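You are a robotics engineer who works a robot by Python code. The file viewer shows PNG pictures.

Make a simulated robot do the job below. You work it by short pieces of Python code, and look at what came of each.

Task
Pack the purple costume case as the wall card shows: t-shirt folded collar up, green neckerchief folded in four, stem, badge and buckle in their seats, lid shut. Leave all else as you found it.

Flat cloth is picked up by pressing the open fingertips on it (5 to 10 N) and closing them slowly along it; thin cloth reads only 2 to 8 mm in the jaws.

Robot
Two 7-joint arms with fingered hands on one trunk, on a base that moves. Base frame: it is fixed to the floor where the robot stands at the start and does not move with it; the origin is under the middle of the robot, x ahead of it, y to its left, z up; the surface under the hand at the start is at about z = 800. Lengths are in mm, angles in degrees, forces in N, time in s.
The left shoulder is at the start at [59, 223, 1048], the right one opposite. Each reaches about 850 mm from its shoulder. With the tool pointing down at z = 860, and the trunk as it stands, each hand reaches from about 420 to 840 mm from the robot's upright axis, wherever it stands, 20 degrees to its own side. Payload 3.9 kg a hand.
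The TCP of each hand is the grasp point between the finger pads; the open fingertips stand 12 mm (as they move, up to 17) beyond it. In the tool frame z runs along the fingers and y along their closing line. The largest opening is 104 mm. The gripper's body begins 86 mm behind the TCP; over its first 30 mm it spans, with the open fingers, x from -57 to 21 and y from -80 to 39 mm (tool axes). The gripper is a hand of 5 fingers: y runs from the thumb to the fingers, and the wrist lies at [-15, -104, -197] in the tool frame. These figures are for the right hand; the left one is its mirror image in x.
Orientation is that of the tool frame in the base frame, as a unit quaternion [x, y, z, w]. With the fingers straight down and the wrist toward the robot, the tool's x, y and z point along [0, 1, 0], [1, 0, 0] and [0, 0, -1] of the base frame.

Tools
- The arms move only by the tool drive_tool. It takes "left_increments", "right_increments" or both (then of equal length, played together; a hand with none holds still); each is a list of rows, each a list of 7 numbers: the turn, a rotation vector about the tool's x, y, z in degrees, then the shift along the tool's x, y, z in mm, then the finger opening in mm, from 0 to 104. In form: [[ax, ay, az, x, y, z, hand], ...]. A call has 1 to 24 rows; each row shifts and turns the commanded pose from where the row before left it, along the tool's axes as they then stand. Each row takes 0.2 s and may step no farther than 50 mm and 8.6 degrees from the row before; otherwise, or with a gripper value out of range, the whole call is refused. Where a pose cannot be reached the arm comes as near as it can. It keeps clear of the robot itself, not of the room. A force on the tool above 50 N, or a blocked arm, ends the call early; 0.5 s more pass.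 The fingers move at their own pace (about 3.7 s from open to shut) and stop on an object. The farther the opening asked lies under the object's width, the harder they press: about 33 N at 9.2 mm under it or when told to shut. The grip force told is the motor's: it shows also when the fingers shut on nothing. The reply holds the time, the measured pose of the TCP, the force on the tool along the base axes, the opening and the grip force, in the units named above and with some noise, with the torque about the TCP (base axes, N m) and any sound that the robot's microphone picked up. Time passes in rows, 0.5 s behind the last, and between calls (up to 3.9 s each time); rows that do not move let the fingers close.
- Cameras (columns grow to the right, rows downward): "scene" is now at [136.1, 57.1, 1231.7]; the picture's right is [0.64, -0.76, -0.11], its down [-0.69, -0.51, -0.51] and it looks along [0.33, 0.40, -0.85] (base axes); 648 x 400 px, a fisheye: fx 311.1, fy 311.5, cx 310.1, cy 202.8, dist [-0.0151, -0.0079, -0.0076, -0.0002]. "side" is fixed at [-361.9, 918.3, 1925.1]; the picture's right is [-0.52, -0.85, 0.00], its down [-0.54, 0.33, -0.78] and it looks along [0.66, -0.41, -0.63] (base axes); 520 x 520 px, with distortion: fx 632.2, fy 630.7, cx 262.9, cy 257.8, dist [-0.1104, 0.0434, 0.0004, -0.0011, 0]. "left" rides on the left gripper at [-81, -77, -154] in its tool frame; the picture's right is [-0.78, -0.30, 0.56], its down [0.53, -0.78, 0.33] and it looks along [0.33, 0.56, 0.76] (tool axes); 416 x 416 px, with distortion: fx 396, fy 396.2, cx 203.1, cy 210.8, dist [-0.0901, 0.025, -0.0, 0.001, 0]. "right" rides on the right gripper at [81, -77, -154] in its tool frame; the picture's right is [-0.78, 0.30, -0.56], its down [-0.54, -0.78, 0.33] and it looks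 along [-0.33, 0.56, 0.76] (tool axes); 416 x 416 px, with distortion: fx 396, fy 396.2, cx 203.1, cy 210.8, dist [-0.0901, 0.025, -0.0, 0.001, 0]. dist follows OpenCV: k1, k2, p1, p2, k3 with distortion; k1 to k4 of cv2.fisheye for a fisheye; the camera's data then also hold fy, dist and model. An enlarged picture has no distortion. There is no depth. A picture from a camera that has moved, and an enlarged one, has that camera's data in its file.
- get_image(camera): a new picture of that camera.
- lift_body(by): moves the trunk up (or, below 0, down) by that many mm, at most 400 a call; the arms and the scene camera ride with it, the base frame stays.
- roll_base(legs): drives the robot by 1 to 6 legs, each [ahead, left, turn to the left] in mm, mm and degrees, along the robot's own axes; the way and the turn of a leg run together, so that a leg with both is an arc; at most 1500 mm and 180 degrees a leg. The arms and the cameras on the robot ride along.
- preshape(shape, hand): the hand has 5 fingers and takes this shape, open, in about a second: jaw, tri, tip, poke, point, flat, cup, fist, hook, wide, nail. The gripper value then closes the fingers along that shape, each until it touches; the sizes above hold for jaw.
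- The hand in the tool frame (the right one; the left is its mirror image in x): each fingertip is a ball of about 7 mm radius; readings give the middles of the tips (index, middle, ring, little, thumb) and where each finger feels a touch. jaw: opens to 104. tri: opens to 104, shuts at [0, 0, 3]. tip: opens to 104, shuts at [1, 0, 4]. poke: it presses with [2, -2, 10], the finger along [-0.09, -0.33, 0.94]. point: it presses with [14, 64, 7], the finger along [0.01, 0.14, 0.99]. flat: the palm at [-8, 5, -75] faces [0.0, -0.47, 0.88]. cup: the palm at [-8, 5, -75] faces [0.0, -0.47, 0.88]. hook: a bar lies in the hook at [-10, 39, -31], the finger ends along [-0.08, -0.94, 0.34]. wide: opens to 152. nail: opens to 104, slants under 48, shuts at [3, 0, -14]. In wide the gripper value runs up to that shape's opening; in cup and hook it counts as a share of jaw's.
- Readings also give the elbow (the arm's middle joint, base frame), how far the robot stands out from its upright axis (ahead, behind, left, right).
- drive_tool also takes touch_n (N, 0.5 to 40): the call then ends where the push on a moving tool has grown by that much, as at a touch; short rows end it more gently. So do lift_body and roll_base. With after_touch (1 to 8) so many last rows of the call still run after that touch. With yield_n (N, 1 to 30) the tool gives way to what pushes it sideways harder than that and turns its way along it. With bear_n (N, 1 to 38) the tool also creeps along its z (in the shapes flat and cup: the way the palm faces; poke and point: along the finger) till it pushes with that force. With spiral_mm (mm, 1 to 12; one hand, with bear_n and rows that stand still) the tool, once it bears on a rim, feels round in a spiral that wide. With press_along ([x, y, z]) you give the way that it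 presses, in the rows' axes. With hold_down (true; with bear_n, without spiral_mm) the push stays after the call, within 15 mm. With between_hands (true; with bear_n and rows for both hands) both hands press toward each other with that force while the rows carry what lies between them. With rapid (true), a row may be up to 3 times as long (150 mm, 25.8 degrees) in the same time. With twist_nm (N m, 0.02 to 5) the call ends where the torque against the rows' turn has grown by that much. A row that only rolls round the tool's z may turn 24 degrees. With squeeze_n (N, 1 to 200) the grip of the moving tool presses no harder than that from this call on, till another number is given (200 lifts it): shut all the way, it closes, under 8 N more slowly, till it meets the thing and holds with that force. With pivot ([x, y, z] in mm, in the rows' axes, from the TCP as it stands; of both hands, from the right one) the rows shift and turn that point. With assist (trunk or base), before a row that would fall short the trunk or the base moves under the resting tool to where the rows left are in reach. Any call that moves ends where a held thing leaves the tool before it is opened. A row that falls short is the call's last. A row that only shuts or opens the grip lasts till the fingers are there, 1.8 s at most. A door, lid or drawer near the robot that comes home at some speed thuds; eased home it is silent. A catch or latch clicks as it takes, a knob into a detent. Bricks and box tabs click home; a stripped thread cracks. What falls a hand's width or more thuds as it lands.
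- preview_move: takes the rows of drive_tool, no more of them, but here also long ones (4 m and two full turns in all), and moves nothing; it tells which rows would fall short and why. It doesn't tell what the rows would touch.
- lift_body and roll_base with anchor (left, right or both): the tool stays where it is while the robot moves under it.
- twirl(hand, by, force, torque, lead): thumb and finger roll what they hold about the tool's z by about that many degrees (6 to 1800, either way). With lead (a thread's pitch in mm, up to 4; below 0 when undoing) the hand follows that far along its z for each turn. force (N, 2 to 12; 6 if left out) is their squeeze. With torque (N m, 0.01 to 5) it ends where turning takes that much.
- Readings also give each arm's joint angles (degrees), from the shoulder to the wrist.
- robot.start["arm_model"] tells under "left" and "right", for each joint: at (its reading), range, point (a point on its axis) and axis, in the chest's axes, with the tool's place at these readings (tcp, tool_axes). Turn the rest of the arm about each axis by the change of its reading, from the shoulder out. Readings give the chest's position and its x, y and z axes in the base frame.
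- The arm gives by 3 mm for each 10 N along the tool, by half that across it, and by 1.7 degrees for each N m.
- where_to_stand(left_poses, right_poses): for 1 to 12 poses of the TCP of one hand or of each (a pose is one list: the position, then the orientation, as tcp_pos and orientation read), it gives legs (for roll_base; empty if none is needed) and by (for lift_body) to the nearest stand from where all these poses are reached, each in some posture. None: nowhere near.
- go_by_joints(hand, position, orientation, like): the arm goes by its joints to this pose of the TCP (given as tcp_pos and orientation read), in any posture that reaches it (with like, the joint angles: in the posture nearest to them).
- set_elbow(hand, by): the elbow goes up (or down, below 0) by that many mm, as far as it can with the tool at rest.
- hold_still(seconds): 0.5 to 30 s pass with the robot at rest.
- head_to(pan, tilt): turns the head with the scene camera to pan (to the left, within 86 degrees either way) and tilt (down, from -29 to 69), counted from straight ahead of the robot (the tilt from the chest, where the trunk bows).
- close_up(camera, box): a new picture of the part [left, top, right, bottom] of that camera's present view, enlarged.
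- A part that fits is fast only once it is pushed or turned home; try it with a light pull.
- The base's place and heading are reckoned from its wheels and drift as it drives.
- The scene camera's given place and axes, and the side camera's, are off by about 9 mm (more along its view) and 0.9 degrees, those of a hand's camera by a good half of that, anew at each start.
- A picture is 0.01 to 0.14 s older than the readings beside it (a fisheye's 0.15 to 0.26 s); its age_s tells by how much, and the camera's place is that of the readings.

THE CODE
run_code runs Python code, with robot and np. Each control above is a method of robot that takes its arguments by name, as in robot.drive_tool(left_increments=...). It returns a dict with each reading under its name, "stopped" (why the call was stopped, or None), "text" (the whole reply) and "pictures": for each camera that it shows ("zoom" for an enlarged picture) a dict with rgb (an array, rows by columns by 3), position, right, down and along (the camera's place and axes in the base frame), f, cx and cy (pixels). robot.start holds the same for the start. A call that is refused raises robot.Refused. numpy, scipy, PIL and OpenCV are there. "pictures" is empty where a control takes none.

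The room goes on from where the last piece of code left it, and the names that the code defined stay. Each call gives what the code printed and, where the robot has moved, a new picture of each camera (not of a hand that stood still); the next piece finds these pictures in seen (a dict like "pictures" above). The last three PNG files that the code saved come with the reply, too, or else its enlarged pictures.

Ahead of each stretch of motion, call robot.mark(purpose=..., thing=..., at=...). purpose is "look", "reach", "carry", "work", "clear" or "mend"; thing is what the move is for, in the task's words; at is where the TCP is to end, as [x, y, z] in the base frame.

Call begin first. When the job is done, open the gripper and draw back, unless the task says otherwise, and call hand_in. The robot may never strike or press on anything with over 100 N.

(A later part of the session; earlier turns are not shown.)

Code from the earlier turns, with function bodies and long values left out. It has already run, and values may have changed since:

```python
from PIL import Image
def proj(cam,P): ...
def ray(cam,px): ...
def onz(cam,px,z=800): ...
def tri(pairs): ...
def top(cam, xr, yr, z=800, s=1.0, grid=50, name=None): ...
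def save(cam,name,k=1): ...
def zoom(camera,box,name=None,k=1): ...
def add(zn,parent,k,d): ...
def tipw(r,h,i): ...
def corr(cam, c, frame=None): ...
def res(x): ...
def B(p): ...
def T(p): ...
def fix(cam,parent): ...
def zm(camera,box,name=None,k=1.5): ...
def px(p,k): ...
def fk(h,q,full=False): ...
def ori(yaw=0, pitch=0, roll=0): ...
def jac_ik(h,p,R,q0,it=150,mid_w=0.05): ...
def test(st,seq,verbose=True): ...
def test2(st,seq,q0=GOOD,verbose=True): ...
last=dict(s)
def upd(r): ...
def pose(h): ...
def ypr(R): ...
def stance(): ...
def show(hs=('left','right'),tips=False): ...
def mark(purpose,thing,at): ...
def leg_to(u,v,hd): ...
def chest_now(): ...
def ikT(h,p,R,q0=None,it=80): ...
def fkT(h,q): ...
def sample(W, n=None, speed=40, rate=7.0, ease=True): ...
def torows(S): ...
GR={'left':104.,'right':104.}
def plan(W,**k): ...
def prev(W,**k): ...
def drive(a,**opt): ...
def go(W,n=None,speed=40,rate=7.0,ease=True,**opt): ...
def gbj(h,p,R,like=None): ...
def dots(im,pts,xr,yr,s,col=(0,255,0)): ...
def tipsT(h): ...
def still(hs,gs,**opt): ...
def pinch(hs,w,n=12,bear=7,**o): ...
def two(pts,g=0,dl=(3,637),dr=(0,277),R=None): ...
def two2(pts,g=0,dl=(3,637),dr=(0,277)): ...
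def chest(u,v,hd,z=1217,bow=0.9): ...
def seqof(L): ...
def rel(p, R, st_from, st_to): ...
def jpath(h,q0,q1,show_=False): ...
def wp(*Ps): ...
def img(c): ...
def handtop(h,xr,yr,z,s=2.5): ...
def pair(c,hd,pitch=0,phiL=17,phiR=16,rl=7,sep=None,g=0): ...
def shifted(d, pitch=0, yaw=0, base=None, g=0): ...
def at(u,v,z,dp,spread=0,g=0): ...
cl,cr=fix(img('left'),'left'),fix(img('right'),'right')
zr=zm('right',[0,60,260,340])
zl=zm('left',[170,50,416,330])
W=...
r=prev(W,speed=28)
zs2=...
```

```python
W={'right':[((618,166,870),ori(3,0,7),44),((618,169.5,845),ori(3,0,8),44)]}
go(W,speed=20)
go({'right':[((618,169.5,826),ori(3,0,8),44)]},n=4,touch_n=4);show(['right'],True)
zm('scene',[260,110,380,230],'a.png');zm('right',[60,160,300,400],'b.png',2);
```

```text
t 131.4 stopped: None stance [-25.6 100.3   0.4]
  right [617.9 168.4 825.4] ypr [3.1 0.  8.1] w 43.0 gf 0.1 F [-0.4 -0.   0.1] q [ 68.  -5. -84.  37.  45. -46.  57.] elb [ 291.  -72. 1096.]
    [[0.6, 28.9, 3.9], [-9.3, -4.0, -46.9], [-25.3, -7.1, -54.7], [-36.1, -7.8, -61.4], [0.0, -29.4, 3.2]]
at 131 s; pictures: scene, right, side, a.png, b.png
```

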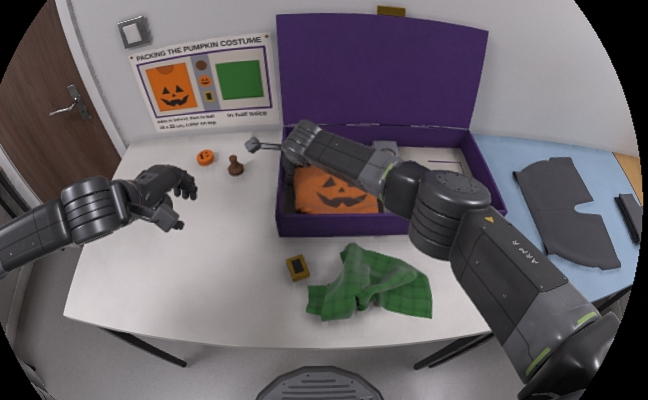

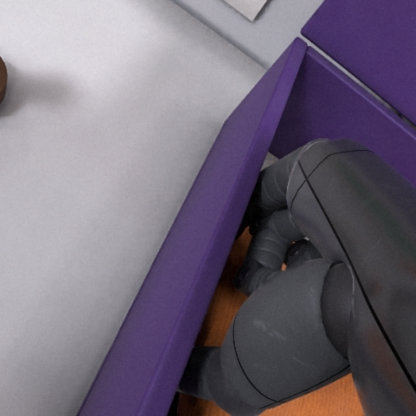

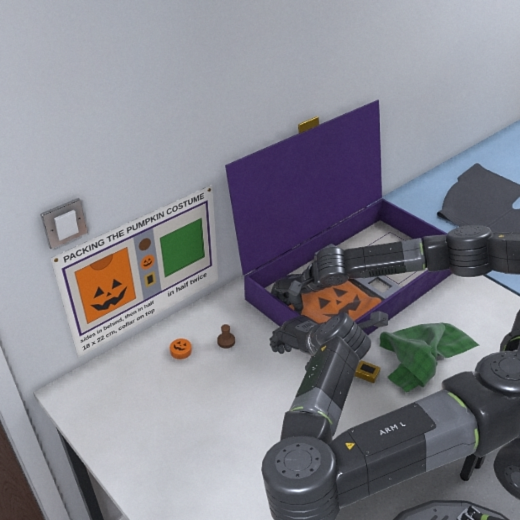

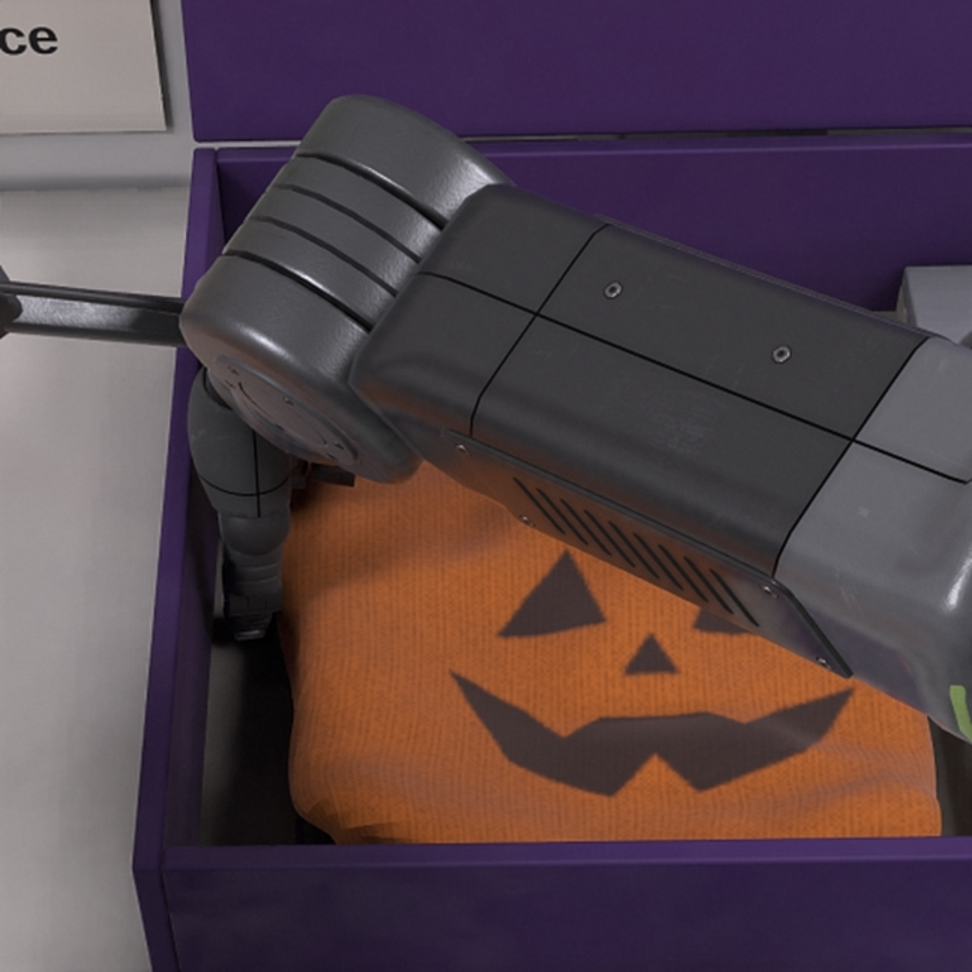

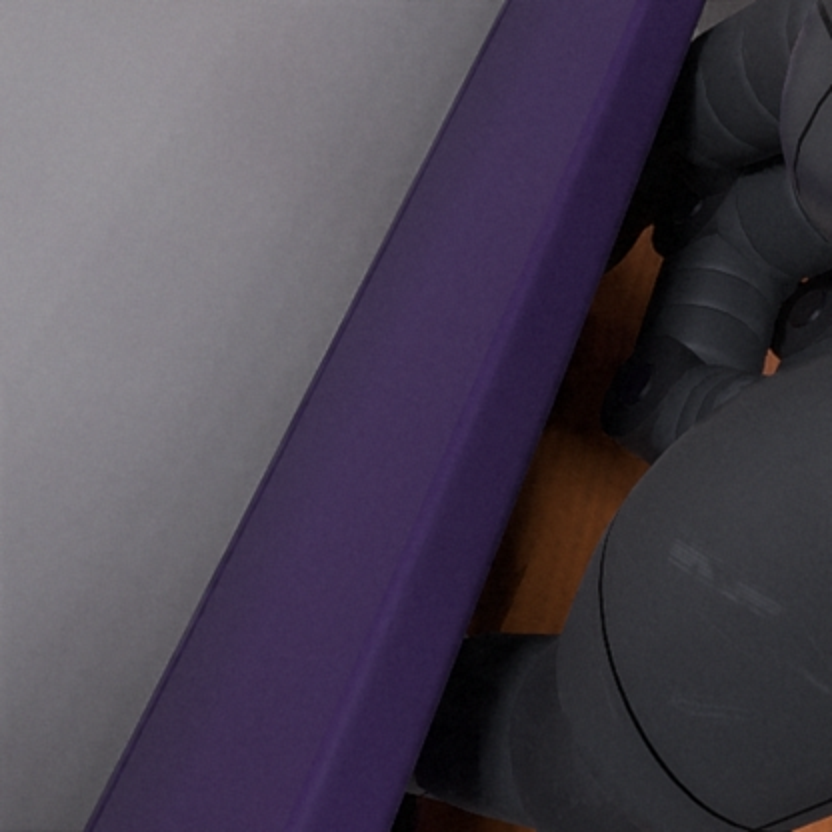

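```python
W={'right':[((616,150,825.5),ori(3,0,0),44),((614,132,825.5),ori(3,0,-12),44)]}
r=robot.preview_move(**plan(W,n=8));print(r['text'][:120])
go(W,n=8,touch_n=6);show(['right'],True)
zm('scene',[260,110,390,240],'a.png');zm('side',[250,250,370,370],'b.png',2);
```

```text
every row is in reach
right fingertips at the last pose, as now bent (base frame): [[610.0, 242.0, 822.0], [578.0, 236.0
t 133.7 stopped: None stance [-25.6 100.3   0.4]
  right [614.5 131.7 825.8] ypr [  2.8   0.3 -12. ] w 43.0 gf 0.0 F [-0.2  0.  -0.1] q [ 70. -10. -91.  33.  38. -58.  55.] elb [ 289.  -43. 1107.]
    [[0.6, 28.9, 3.9], [-9.3, -4.0, -46.9], [-25.3, -7.1, -54.7], [-36.1, -7.8, -61.4], [0.0, -29.4, 3.2]]
at 134 s; pictures: scene, right, side, a.png, b.png
```

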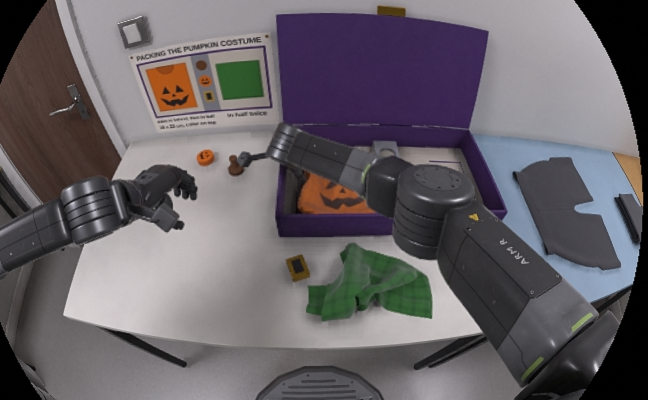

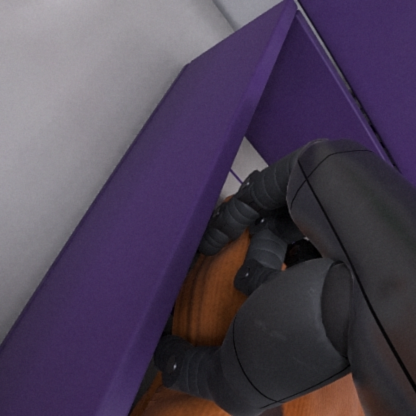

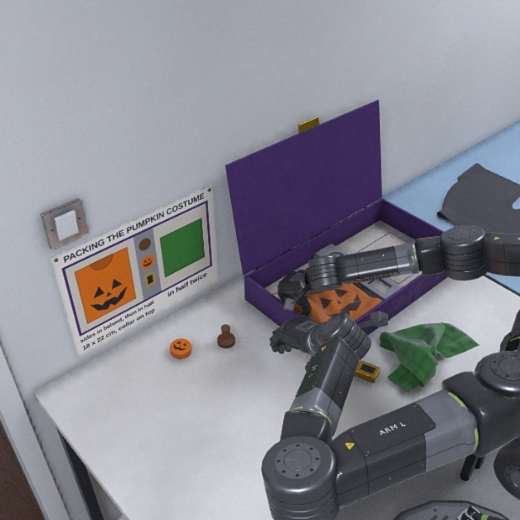

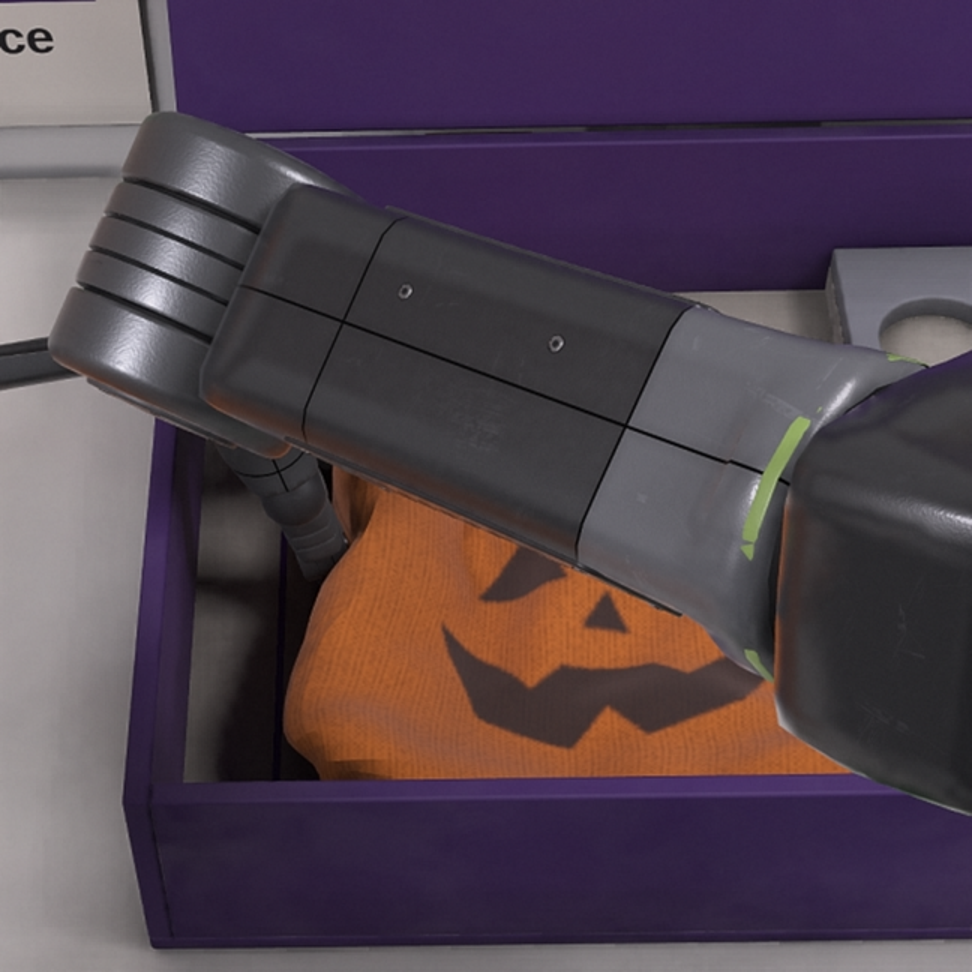

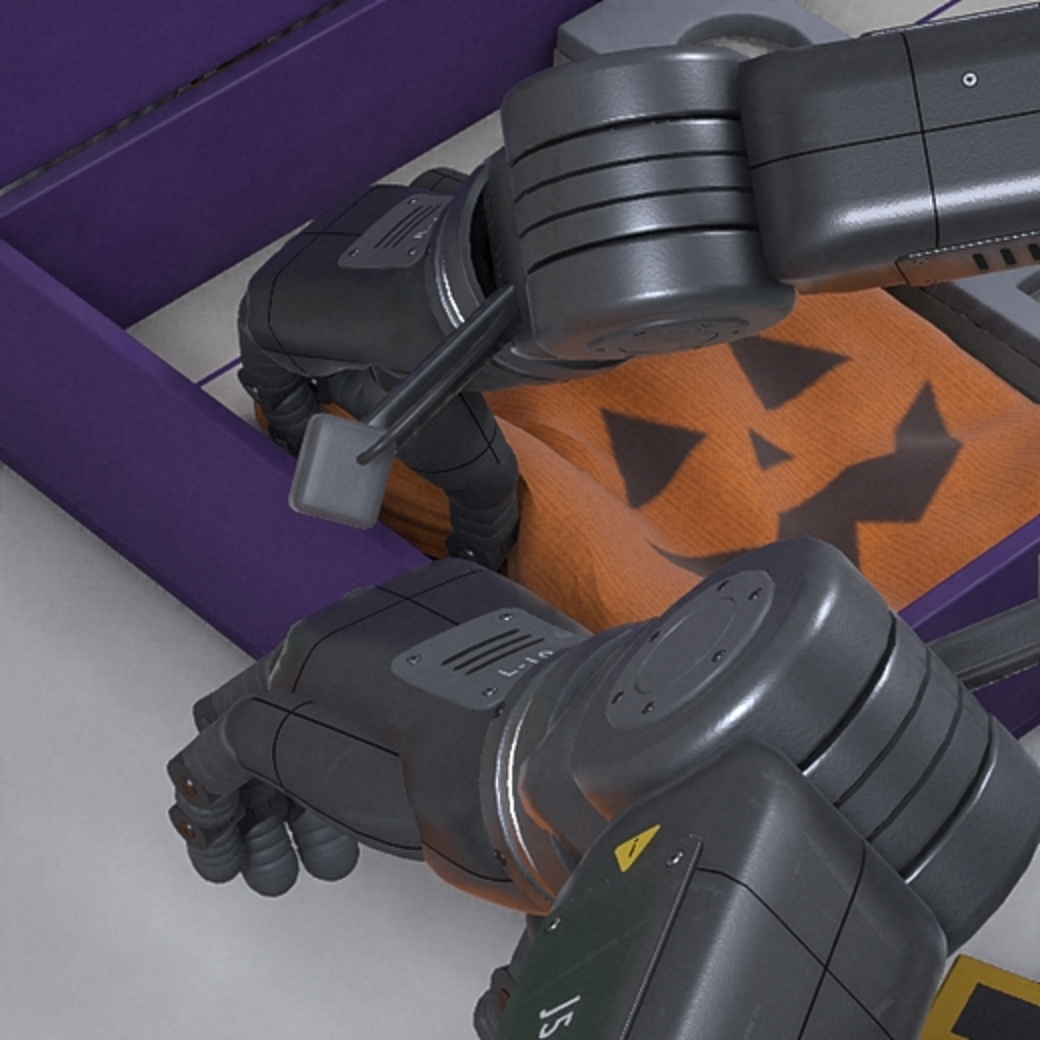

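```python
mark('clear','t-shirt',(440,-60,990))
W={'right':[((615,153,838),ori(3,0,-4),44),((612,156,885),ori(3,0,2),44),((560,100,955),ori(6,3,2),44),((440,-60,990),ori(12,5,3),44)]}
r=robot.preview_move(**plan(W,speed=28));print(r['text'][:120])
go(W,speed=28);show(['right'],True)
zs2=zm('scene',[265,110,405,250],'a.png');zd=zm('side',[250,250,380,380],'b.png',2);top(zs2,(420,760),(-90,200),z=830,s=2.5,grid=25,name='c.png');
```

```text
every row is in reach
right fingertips at the last pose, as now bent (base frame): [[471.0, 28.0, 989.0], [441.0, 3.0, 1
t 138.3 stopped: None stance [-25.6 100.3   0.3]
  right [440.5 -60.6 990.2] ypr [11.8  4.6  3. ] w 43.0 gf 0.0 F [-0.4  0.1  0.2] q [ 76.  55. -80. 122.  47. -67.  62.] elb [ 189. -380. 1171.]
    [[0.6, 28.9, 3.9], [-9.3, -4.0, -46.9], [-25.3, -7.1, -54.7], [-36.1, -7.8, -61.4], [0.0, -29.4, 3.2]]
at 138 s; pictures: scene, right, side, a.png, b.png, c.png
```

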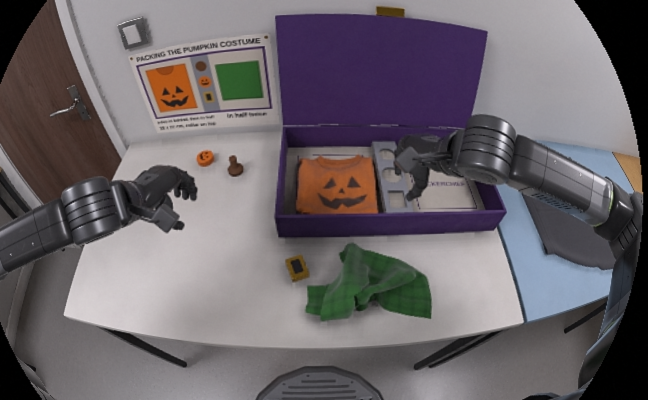

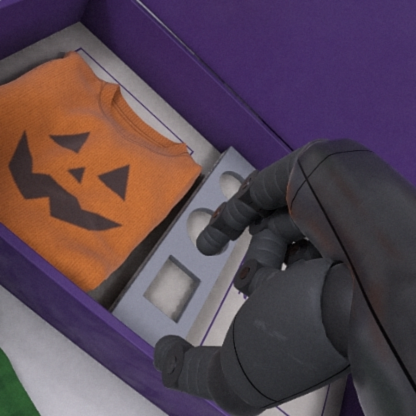

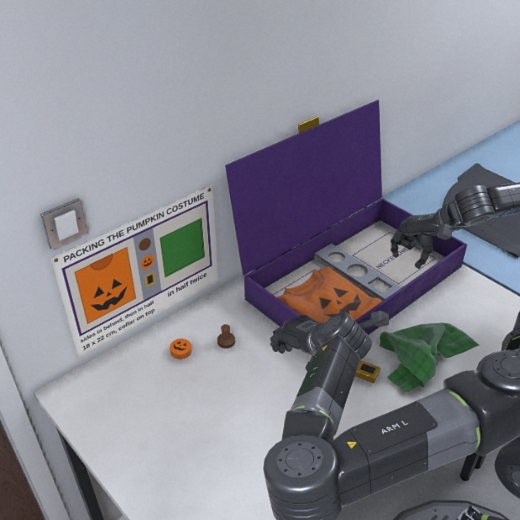

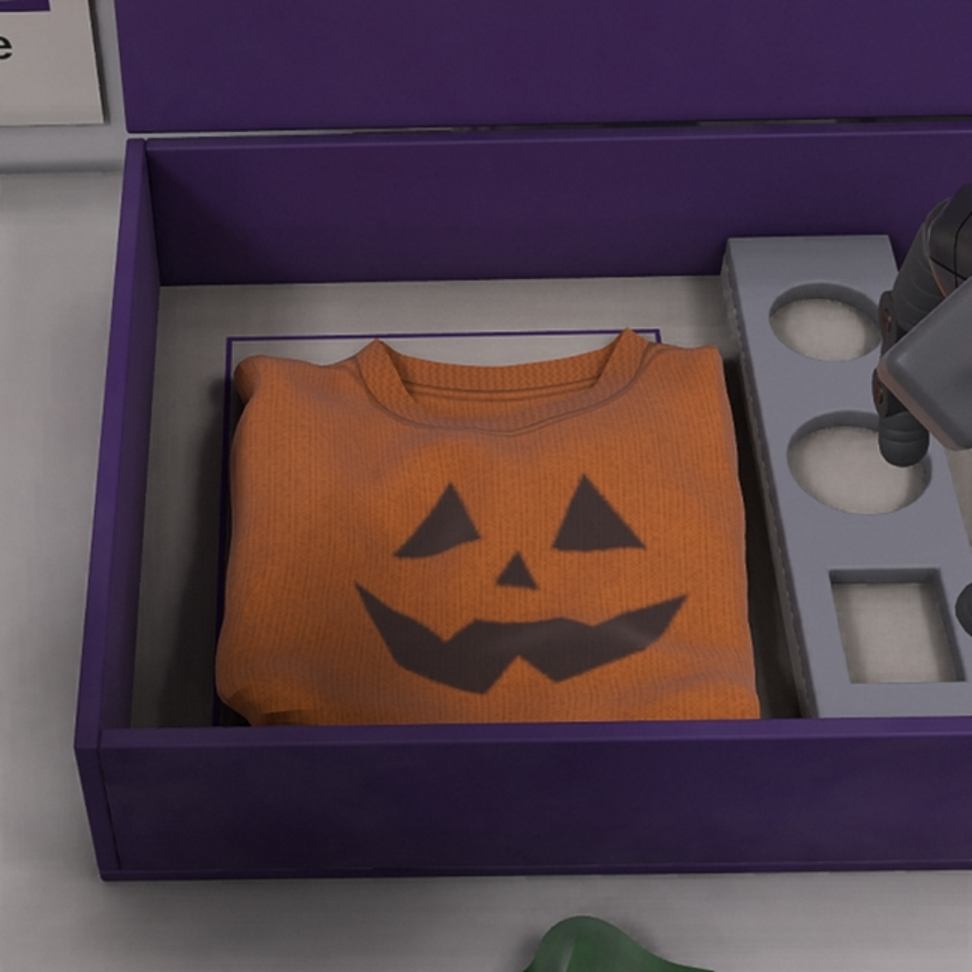

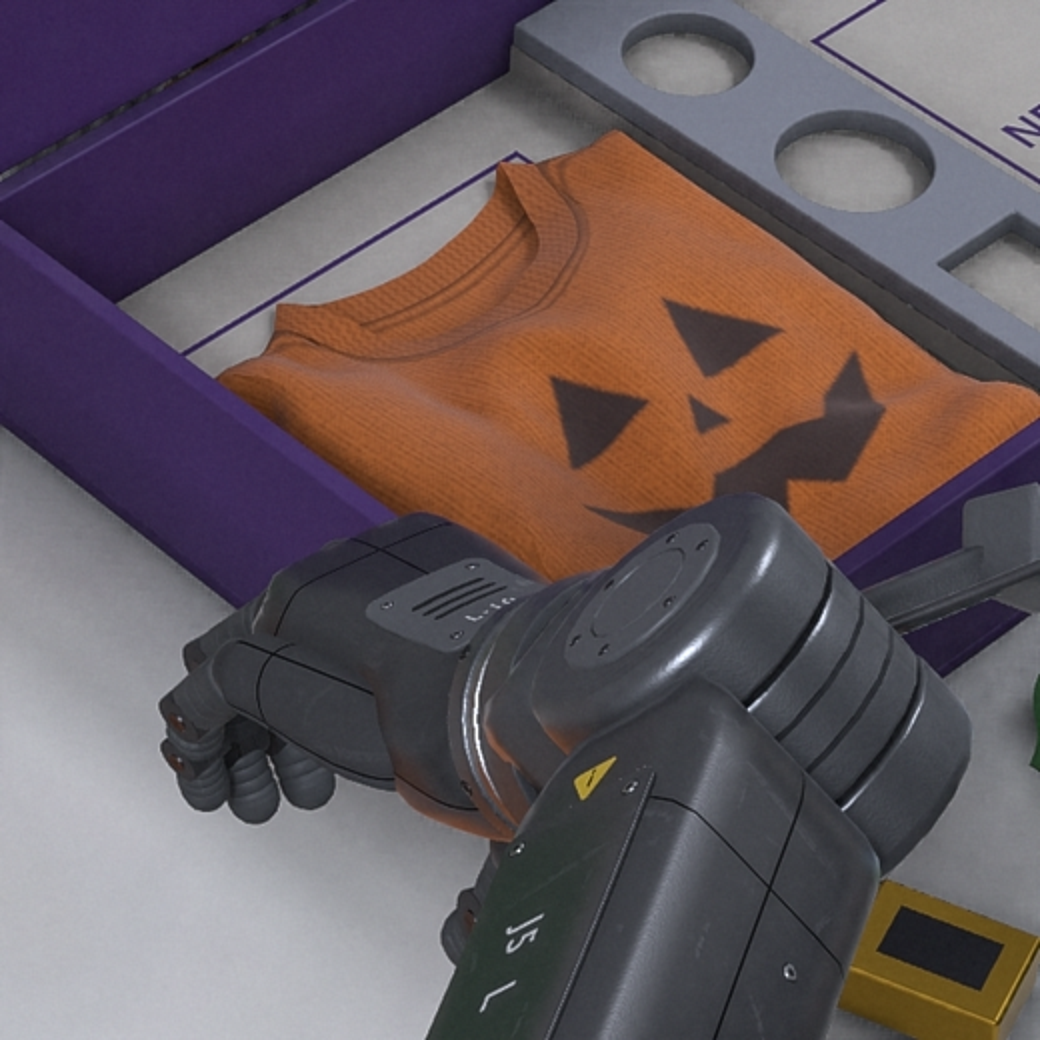

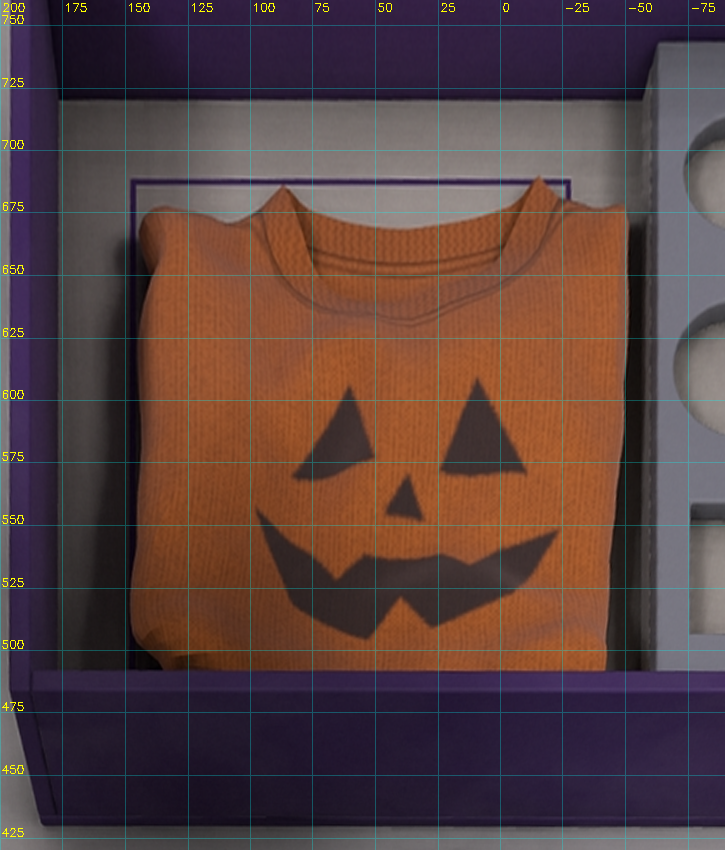

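```python
n1=zm('scene',[300,225,440,335],'a.png',1.6);n2=zm('side',[375,300,485,410],'b.png',2);n3=zm('scene',[300,255,390,335],'c.png',1.6)
```

```text
at 138 s; pictures: a.png, b.png, c.png
```

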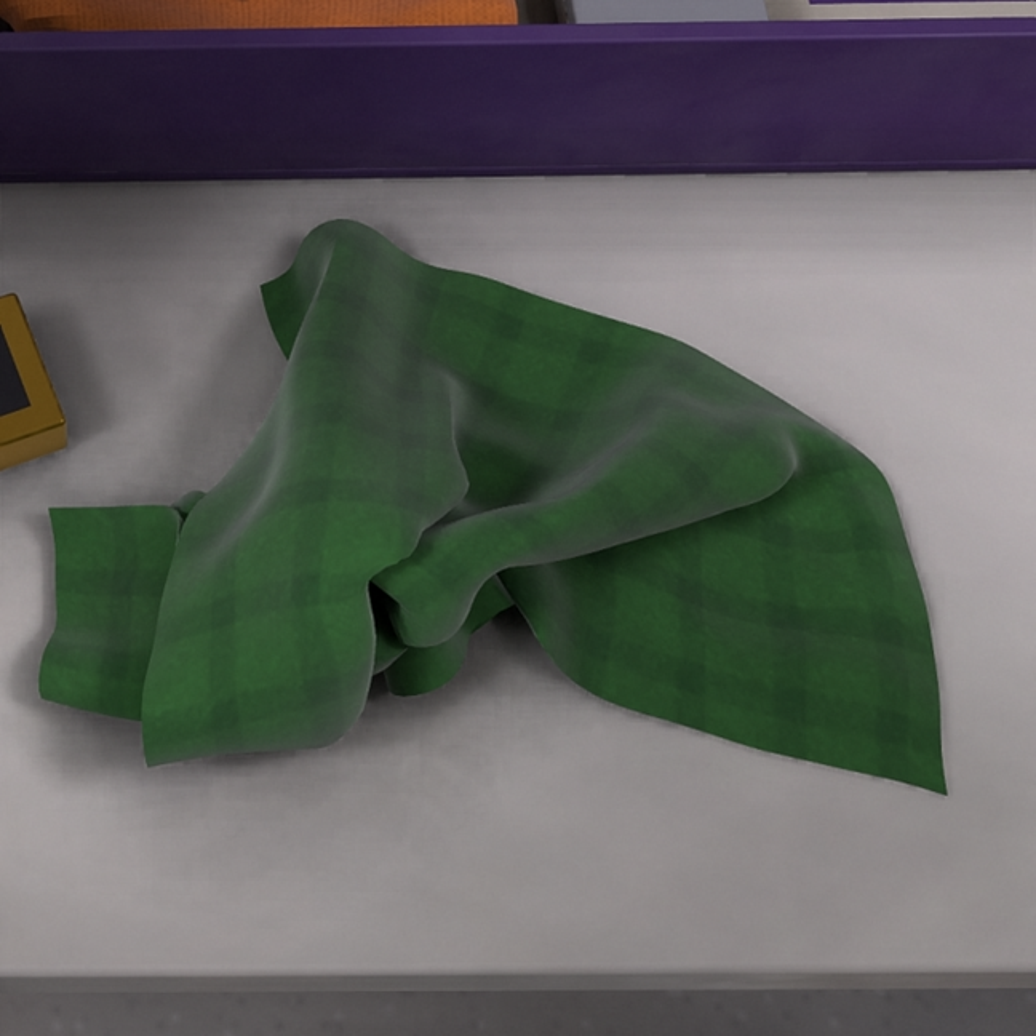

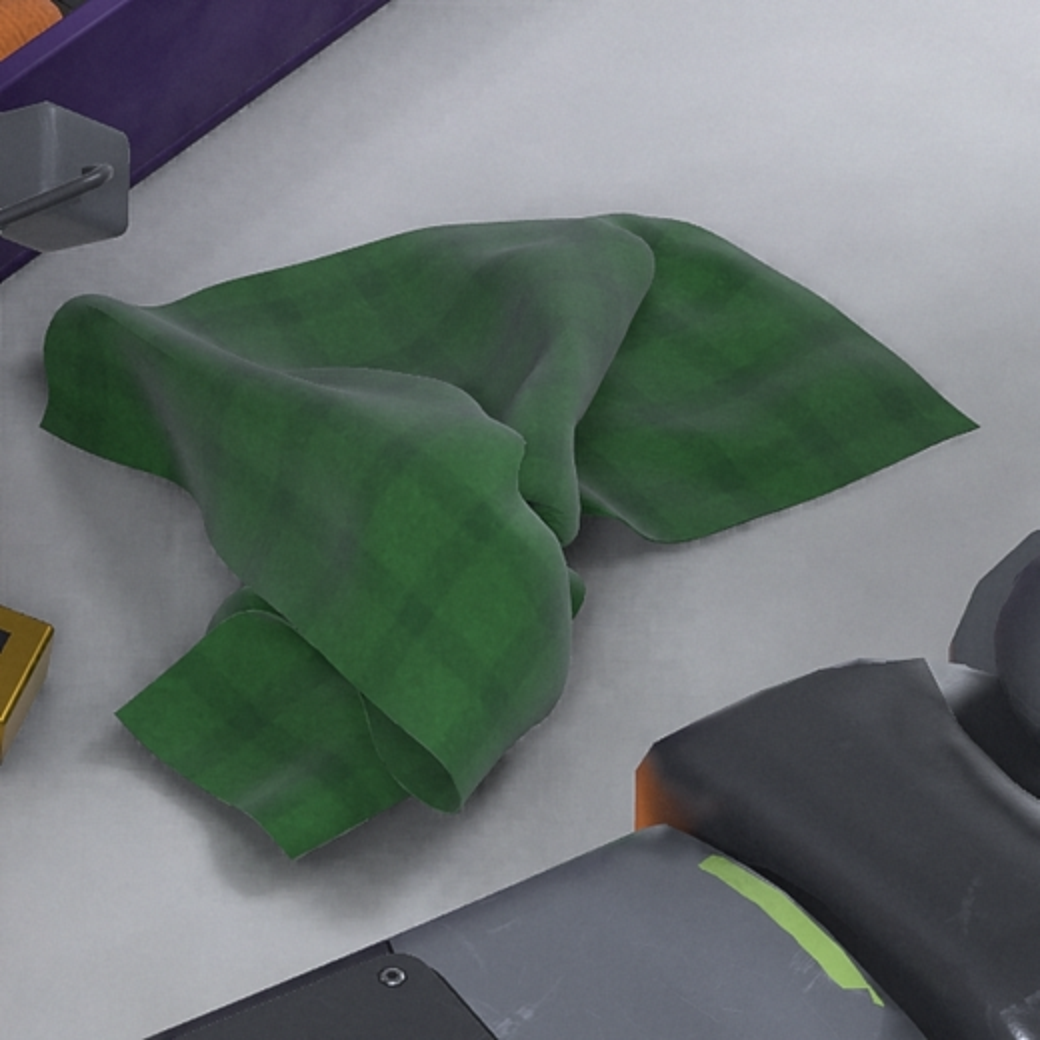

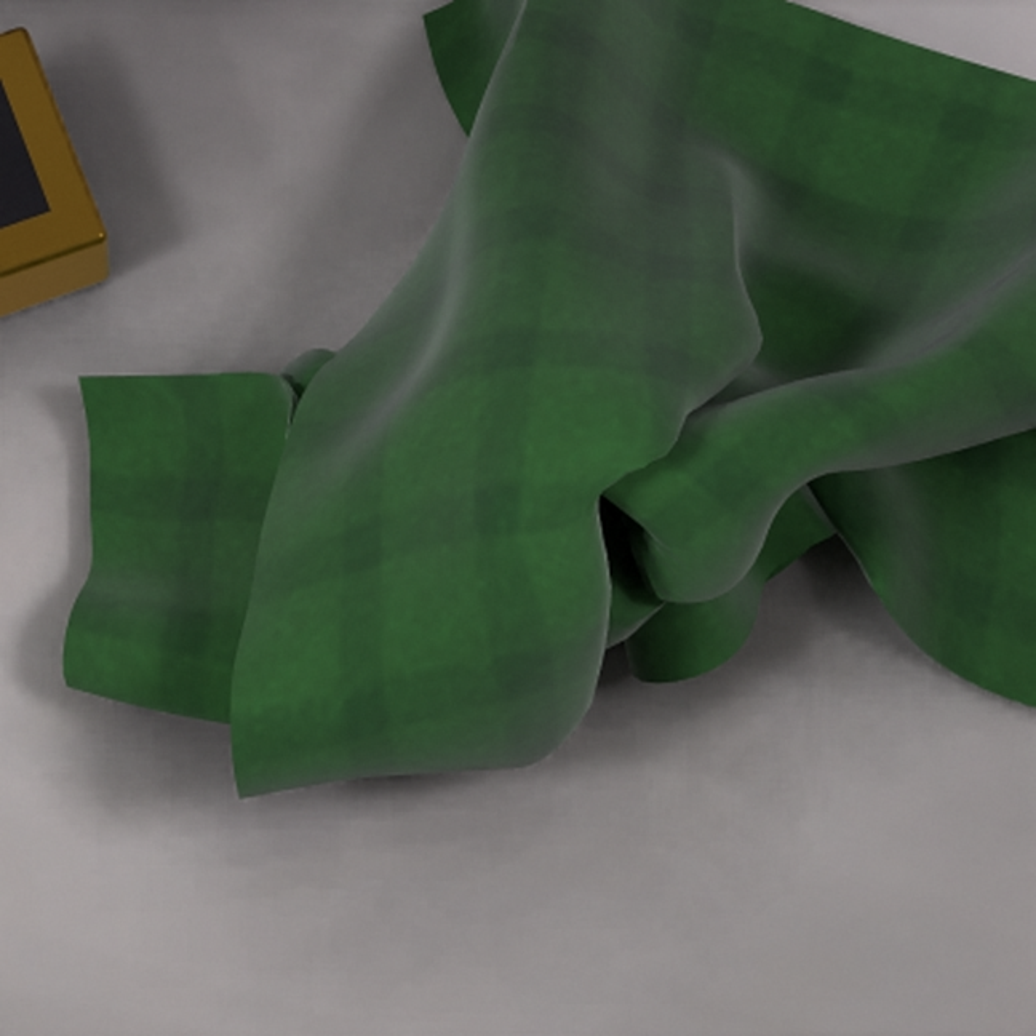

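```python
pp={'A':((947,795),(980,426)),'B':((261,286),(41,427)),'C':((49,508),(115,714)),'hump':((340,222),(85,297)),'loop':((147,767),(458,812))}
for n,(a,b) in pp.items():print(n,*tri([(n1,px(a,1.6)),(n2,px(b,2))]),onz(n1,px(a,1.6),803))
e=[onz(n1,px(p,1.6),z) for p,z in[((947,795),803),((925,600),803),((880,473),808),((680,340),805),((430,265),806),((340,222),835),((261,286),804)]]
print(np.round(e),np.linalg.norm(np.diff(e,axis=0),axis=1).sum())
top(n1,(180,460),(-200,200),z=803,s=2.5,grid=25,name='a.png')
sq={'right':[((262,-108,812),ori(-60)),((300,-290,830),ori(-5)),((300,-260,1150),ori(0,15)),((215,-260,1130),ori(0,15)),((440,-260,1000),ori(0,0)),((240,-260,825),ori(0,35))],
    'left':[((380,10,812),ori(0)),((300,30,1150),ori(0,15)),((215,30,1130),ori(0,15)),((440,30,1000),ori(0,0)),((240,30,825),ori(0,35))]}
for st in[(-235,-110,0),(-270,-110,0)]:
    print(st);test2(st,sq)
```

```text
A [ 239.  -132.9  801.2] [0.9, 0.9] [ 239.4 -132.2  803. ]
B [404.1  51.9 801.2] [1.3, 1.3] [404.6  52.  803. ]
C [322.4 122.3 812.6] [1.0, 1.0] [327.5 122.7 803. ]
hump [414.1  26.5 825.3] [1.4, 1.4] [428.8  23.5 803. ]
loop [241.6  94.2 825.6] [0.9, 0.9] [249.1  94.1 803. ]
[[ 239. -132.  803.]
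 [ 295. -141.  803.]
 [ 334. -135.  808.]
 [ 382.  -83.  805.]
 [ 410.   -5.  806.]
 [ 410.   28.  835.]
 [ 404.   52.  804.]] 333.141333303007
(-235, -110, 0)
right (262, -108, 812) [  39.  -15.  -44.   62.  -21. -107.   97.] err 0 0 margin 8 elbow [ -17. -238.  978.]
right (300, -290, 830) [ 34.  28. -42.  94.  16. -76.  45.] err 0 0 margin 39 elbow [ -44. -476.  977.]
right (300, -260, 1150) [ 83.  40. -62. 112.  45. -91.  60.] err 0 0 margin 24 elbow [  43. -531. 1190.]
right (215, -260, 1130) [101.  49. -84. 131.  52. -88.  81.] err 0 0 margin 13 elbow [   6. -570. 1256.]
right (440, -260, 1000) [ 86.  24. -84.  63.  59. -63.  44.] err 0 0 margin 47 elbow [  87. -449. 1192.]
right (240, -260, 825) [ 39.  43. -85. 110. -33. -68.  99.] err 0 0 margin 34 elbow [ -63. -545. 1018.]
left (380, 10, 812) [ 39.   5. -26.  68.   6. -67.  24.] err 0 0 margin 28 elbow [ -5. 133. 971.]
left (300, 30, 1150) [ 72.  33. -47. 112.  37. -99.  52.] err 0 0 margin 16 elbow [  53.  274. 1139.]
left (215, 30, 1130) [ 97.  48. -80. 131.  51. -90.  80.] err 0 0 margin 13 elbow [  13.  340. 1245.]
left (440, 30, 1000) [ 85.  23. -82.  62.  58. -64.  44.] err 0 0 margin 46 elbow [  88.  219. 1189.]
left (240, 30, 825) [ 38.  42. -84. 110. -33. -68.  98.] err 0 0 margin 34 elbow [ -64.  315. 1014.]
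(-270, -110, 0)
right (262, -108, 812) [  47.  -15.  -49.   51.  -11. -102.  101.] err 0 0 margin 8 elbow [ -19. -238. 1010.]
right (300, -290, 830) [ 43.  28. -49.  86.  21. -71.  47.] err 0 0 margin 44 elbow [ -48. -476. 1004.]
right (300, -260, 1150) [ 82.  36. -61. 104.  43. -88.  56.] err 0 0 margin 27 elbow [  17. -516. 1184.]
right (215, -260, 1130) [ 95.  47. -79. 124.  50. -87.  75.] err 0 0 margin 20 elbow [ -18. -562. 1237.]
right (440, -260, 1000) [ 85.  16. -80.  47.  60. -61.  35.] err 0 0 margin 39 elbow [  64. -409. 1188.]
right (240, -260, 825) [ 40.  41. -82. 104. -31. -64.  98.] err 0 0 margin 40 elbow [ -87. -534. 1016.]
left (380, 10, 812) [ 46.   3. -27.  55.   7. -61.  23.] err 0 0 margin 26 elbow [-12. 121. 998.]
left (300, 30, 1150) [ 69.  26. -41. 104.  31. -98.  43.] err 0 0 margin 17 elbow [  28.  243. 1118.]
left (215, 30, 1130) [ 89.  45. -72. 124.  47. -91.  72.] err 0 0 margin 20 elbow [ -10.  328. 1214.]
left (440, 30, 1000) [ 83.  15. -75.  46.  56. -62.  34.] err 0 0 margin 38 elbow [  64.  178. 1181.]
left (240, 30, 825) [ 38.  39. -79. 104. -31. -63.  96.] err 0 0 margin 40 elbow [ -92.  304. 1009.]
at 138 s; pictures: a.png
```

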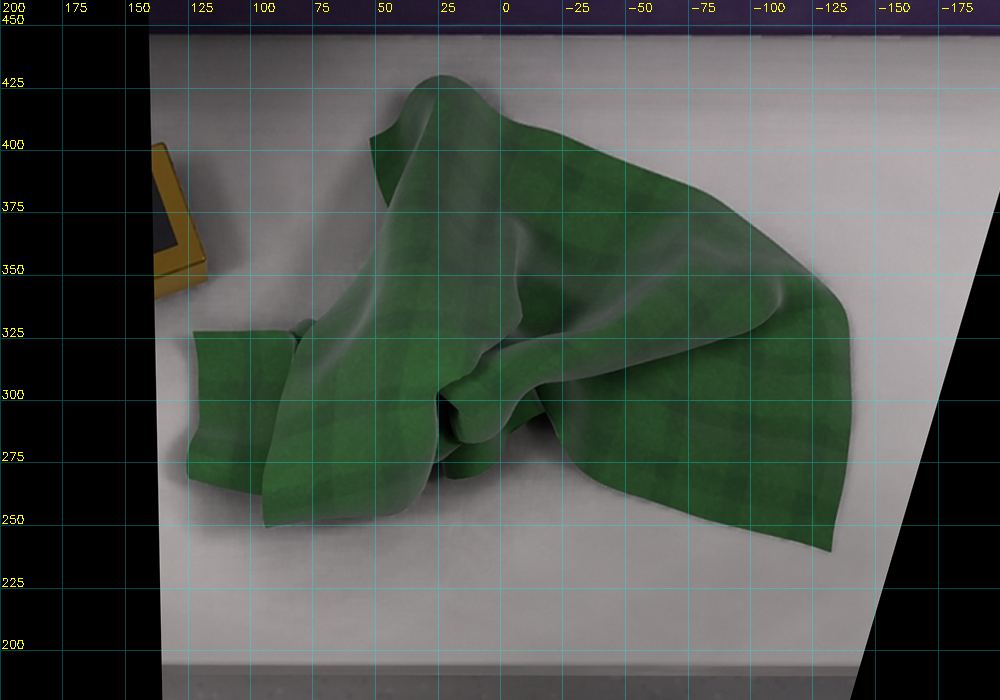

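```python
sq={'right':[((268,-110,812),ori(-70)),((300,-290,830),ori(-5)),((215,-260,1130),ori(0,15)),((440,-260,1000),ori(0,0)),((240,-260,825),ori(0,35))],
    'left':[((380,10,812),ori(0)),((215,30,1130),ori(0,15)),((440,30,1000),ori(0,0)),((240,30,825),ori(0,35))]}
print(test2((-250,-45,0),sq)[0])
mark('reach','green neckerchief',(268,-110,835))
upd(robot.preshape(shape='jaw',hand='right'));GR['right']=last['right_grip_width']
upd(robot.roll_base(legs=[leg_to(-250,-45,0)]));show()
W={'right':[((262,-130,880),ori(-55),36),((268,-110,835),ori(-70),32)],'left':[((270,150,950),ori(-5,5),36),((300,130,930),ori(0,0),32)]}
r=prev(W,speed=25)
if 'every row is in reach' in r['text']:
    go(W,speed=25);show(tips=True)
    Image.fromarray(handtop('right',(200,420),(-200,20),802,s=4)).save('a.png')
    zs2=zm('scene',[230,150,430,300]);top(zs2,(180,460),(-200,200),z=803,s=2.5,grid=25,name='b.png')
```

```text
right (268, -110, 812) [  37.  -14.  -30.   63.  -30. -107.   95.] err 0 0 margin 8 elbow [ -34. -182.  973.]
right (300, -290, 830) [ 30.  28. -28.  91.  18. -73.  31.] err 0 0 margin 42 elbow [ -78. -413.  966.]
right (215, -260, 1130) [ 74.  55. -53. 129.  49. -91.  61.] err 0 0 margin 15 elbow [ -41. -531. 1169.]
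right (440, -260, 1000) [ 77.  26. -64.  58.  51. -67.  30.] err 0 0 margin 48 elbow [  61. -396. 1153.]
right (240, -260, 825) [ 23.  49. -62. 109. -34. -53.  92.] err 0 0 margin 35 elbow [-140. -505. 1007.]
left (380, 10, 812) [ 46.   0. -35.  57.   5. -64.  33.] err 0 0 margin 23 elbow [  7. 164. 996.]
left (215, 30, 1130) [  89.   33.  -72.  123.   45. -100.   79.] err 0 0 margin 15 elbow [  51.  336. 1211.]
left (440, 30, 1000) [ 83.  11. -76.  51.  52. -66.  43.] err 0 0 margin 34 elbow [  88.  218. 1179.]
left (240, 30, 825) [ 39.  31. -83. 103. -32. -72.  94.] err 0 0 margin 41 elbow [-52. 326. 991.]
8.29356575449698
t 141.7 stopped: None stance [-245.6  -43.4    0.1]
  left [167.5 195.  986. ] ypr [-10.4  10.1   0.3] w 42.4 gf 0.1 F [ 0.3  0.  -0.3] q [ 78.  73. -90. 135.  37. -59.  66.] elb [-125.  489. 1196.]
  right [ 216.4 -205.8  990.4] ypr [11.5  4.7  3.1] w 96.9 gf 0.1 F [-0.3 -0.2 -0.2] q [ 76.  55. -80. 122.  47. -67.  62.] elb [ -35. -524. 1171.]
14 rows: every row is in reach
left fingertips at the last pose, as now bent (base frame): [[303.0, 181.0, 926.0], [300.0, 197.0, 926.0], [297.0, 214.0, 930.0], [297.0, 229.0, 942.0], [244.0, 176.0, 927.0]]
right fingertips at the last pose, as now bent (base frame): [[317.0, -108.0, 831.0], [304.0, -118.0, 830.0], [290.0, -126.0, 834.0], [274.0, -130.0, 852.0], [254.0, -10.0, 833.0]]
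t 145.2 stopped: None stance [-245.6  -43.4    0.1]
  left [300.9 131.5 929.6] ypr [-0.  -0.1  0.1] w 33.4 gf 0.1 F [ 0.2 -0.1 -0.6] q [ 78.  42. -90.  99.  46. -66.  66.] elb [  15.  386. 1166.]
    [[-6.2, 22.8, 3.8], [11.1, 23.0, 4.0], [27.5, 24.0, 0.2], [42.8, 26.5, -11.5], [0.6, -23.5, 3.4]]
  right [ 268.7 -109.1  833.8] ypr [-70.1   0.1  -0.1] w 32.9 gf 0.1 F [-0.2 -0.1 -0.1] q [  62.    5.  -80.   67.   32. -109.  128.] elb [  58. -272. 1067.]
    [[6.1, 21.8, 4.2], [-11.1, 22.6, 3.9], [-26.6, 23.7, 0.9], [-41.2, 26.4, -12.4], [-0.4, -23.6, 3.3]]
at 145 s; pictures: scene, right, left, side, a.png, b.png
```

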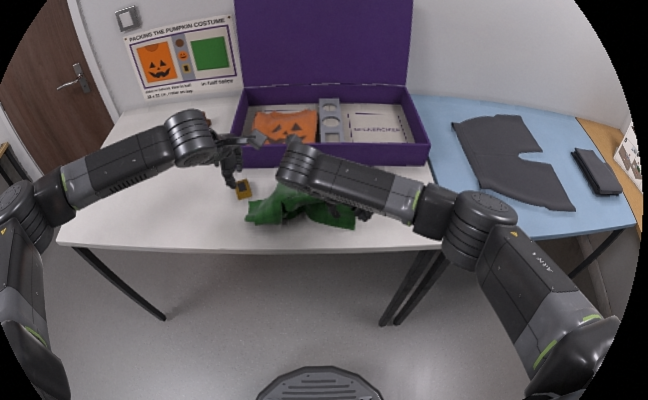

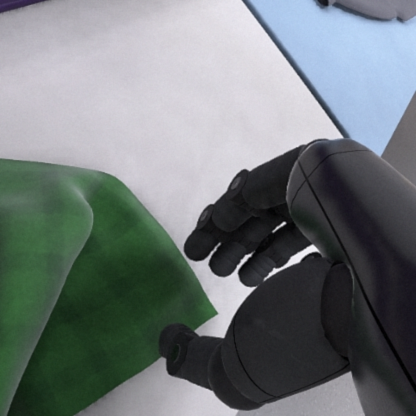

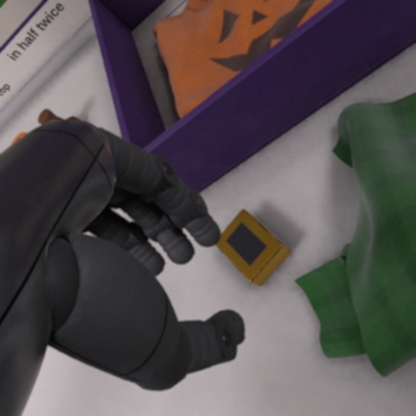

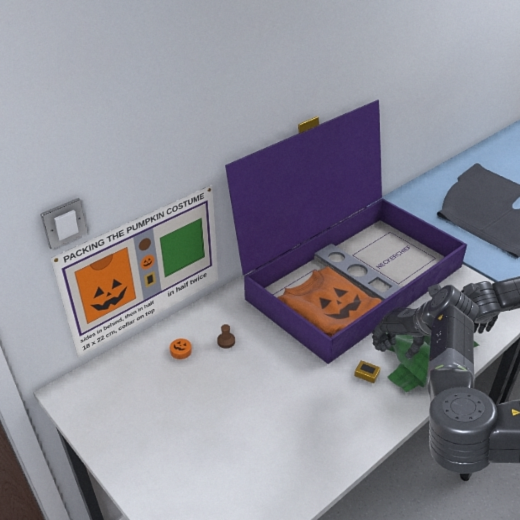

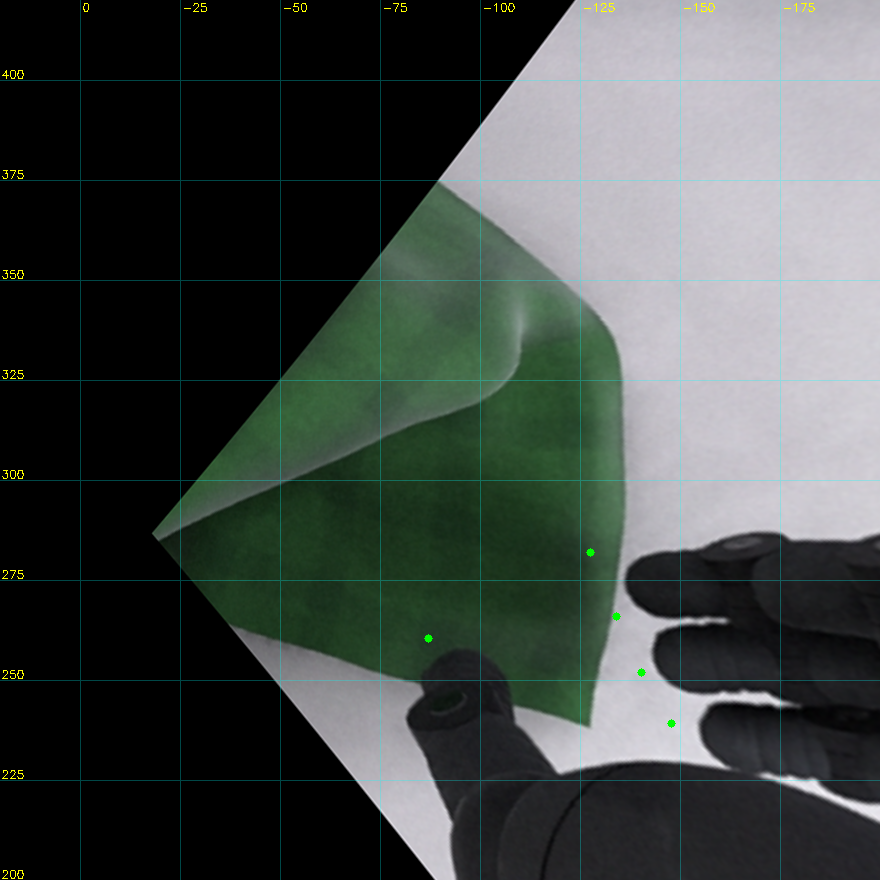

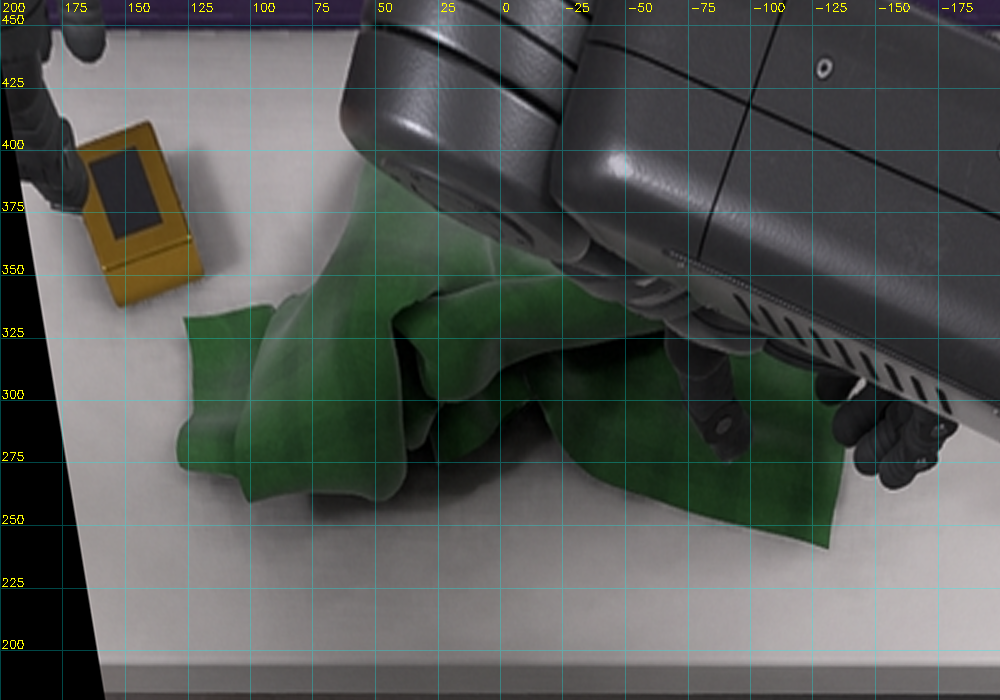

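```python
mark('work','green neckerchief',(268,-104,812))
go({'right':[((268,-104,816),ori(-70),32)]},n=4)
still(['right'],[32]*4+list(np.linspace(32,0,10))[1:]+[0,0],bear_n=7);show(['right'],True)
zm('right',[100,190,300,390],'a.png',2);
```

```text
t 150.9 stopped: None stance [-245.6  -43.4    0.1]
  right [ 268.5 -104.1  811.6] ypr [-70.    0.4   0. ] w 5.2 gf 33.0 F [-2.3 -1.   8.5] q [  60.    3.  -81.   63.   31. -106.  127.] elb [  53. -260. 1058.]
    [[6.3, 9.7, 3.7], [-11.9, 6.5, 1.9], [-28.0, 5.9, 0.0], [-42.3, 7.7, -11.9], [4.1, 0.1, -1.2]]
at 151 s; pictures: scene, right, side, a.png
```

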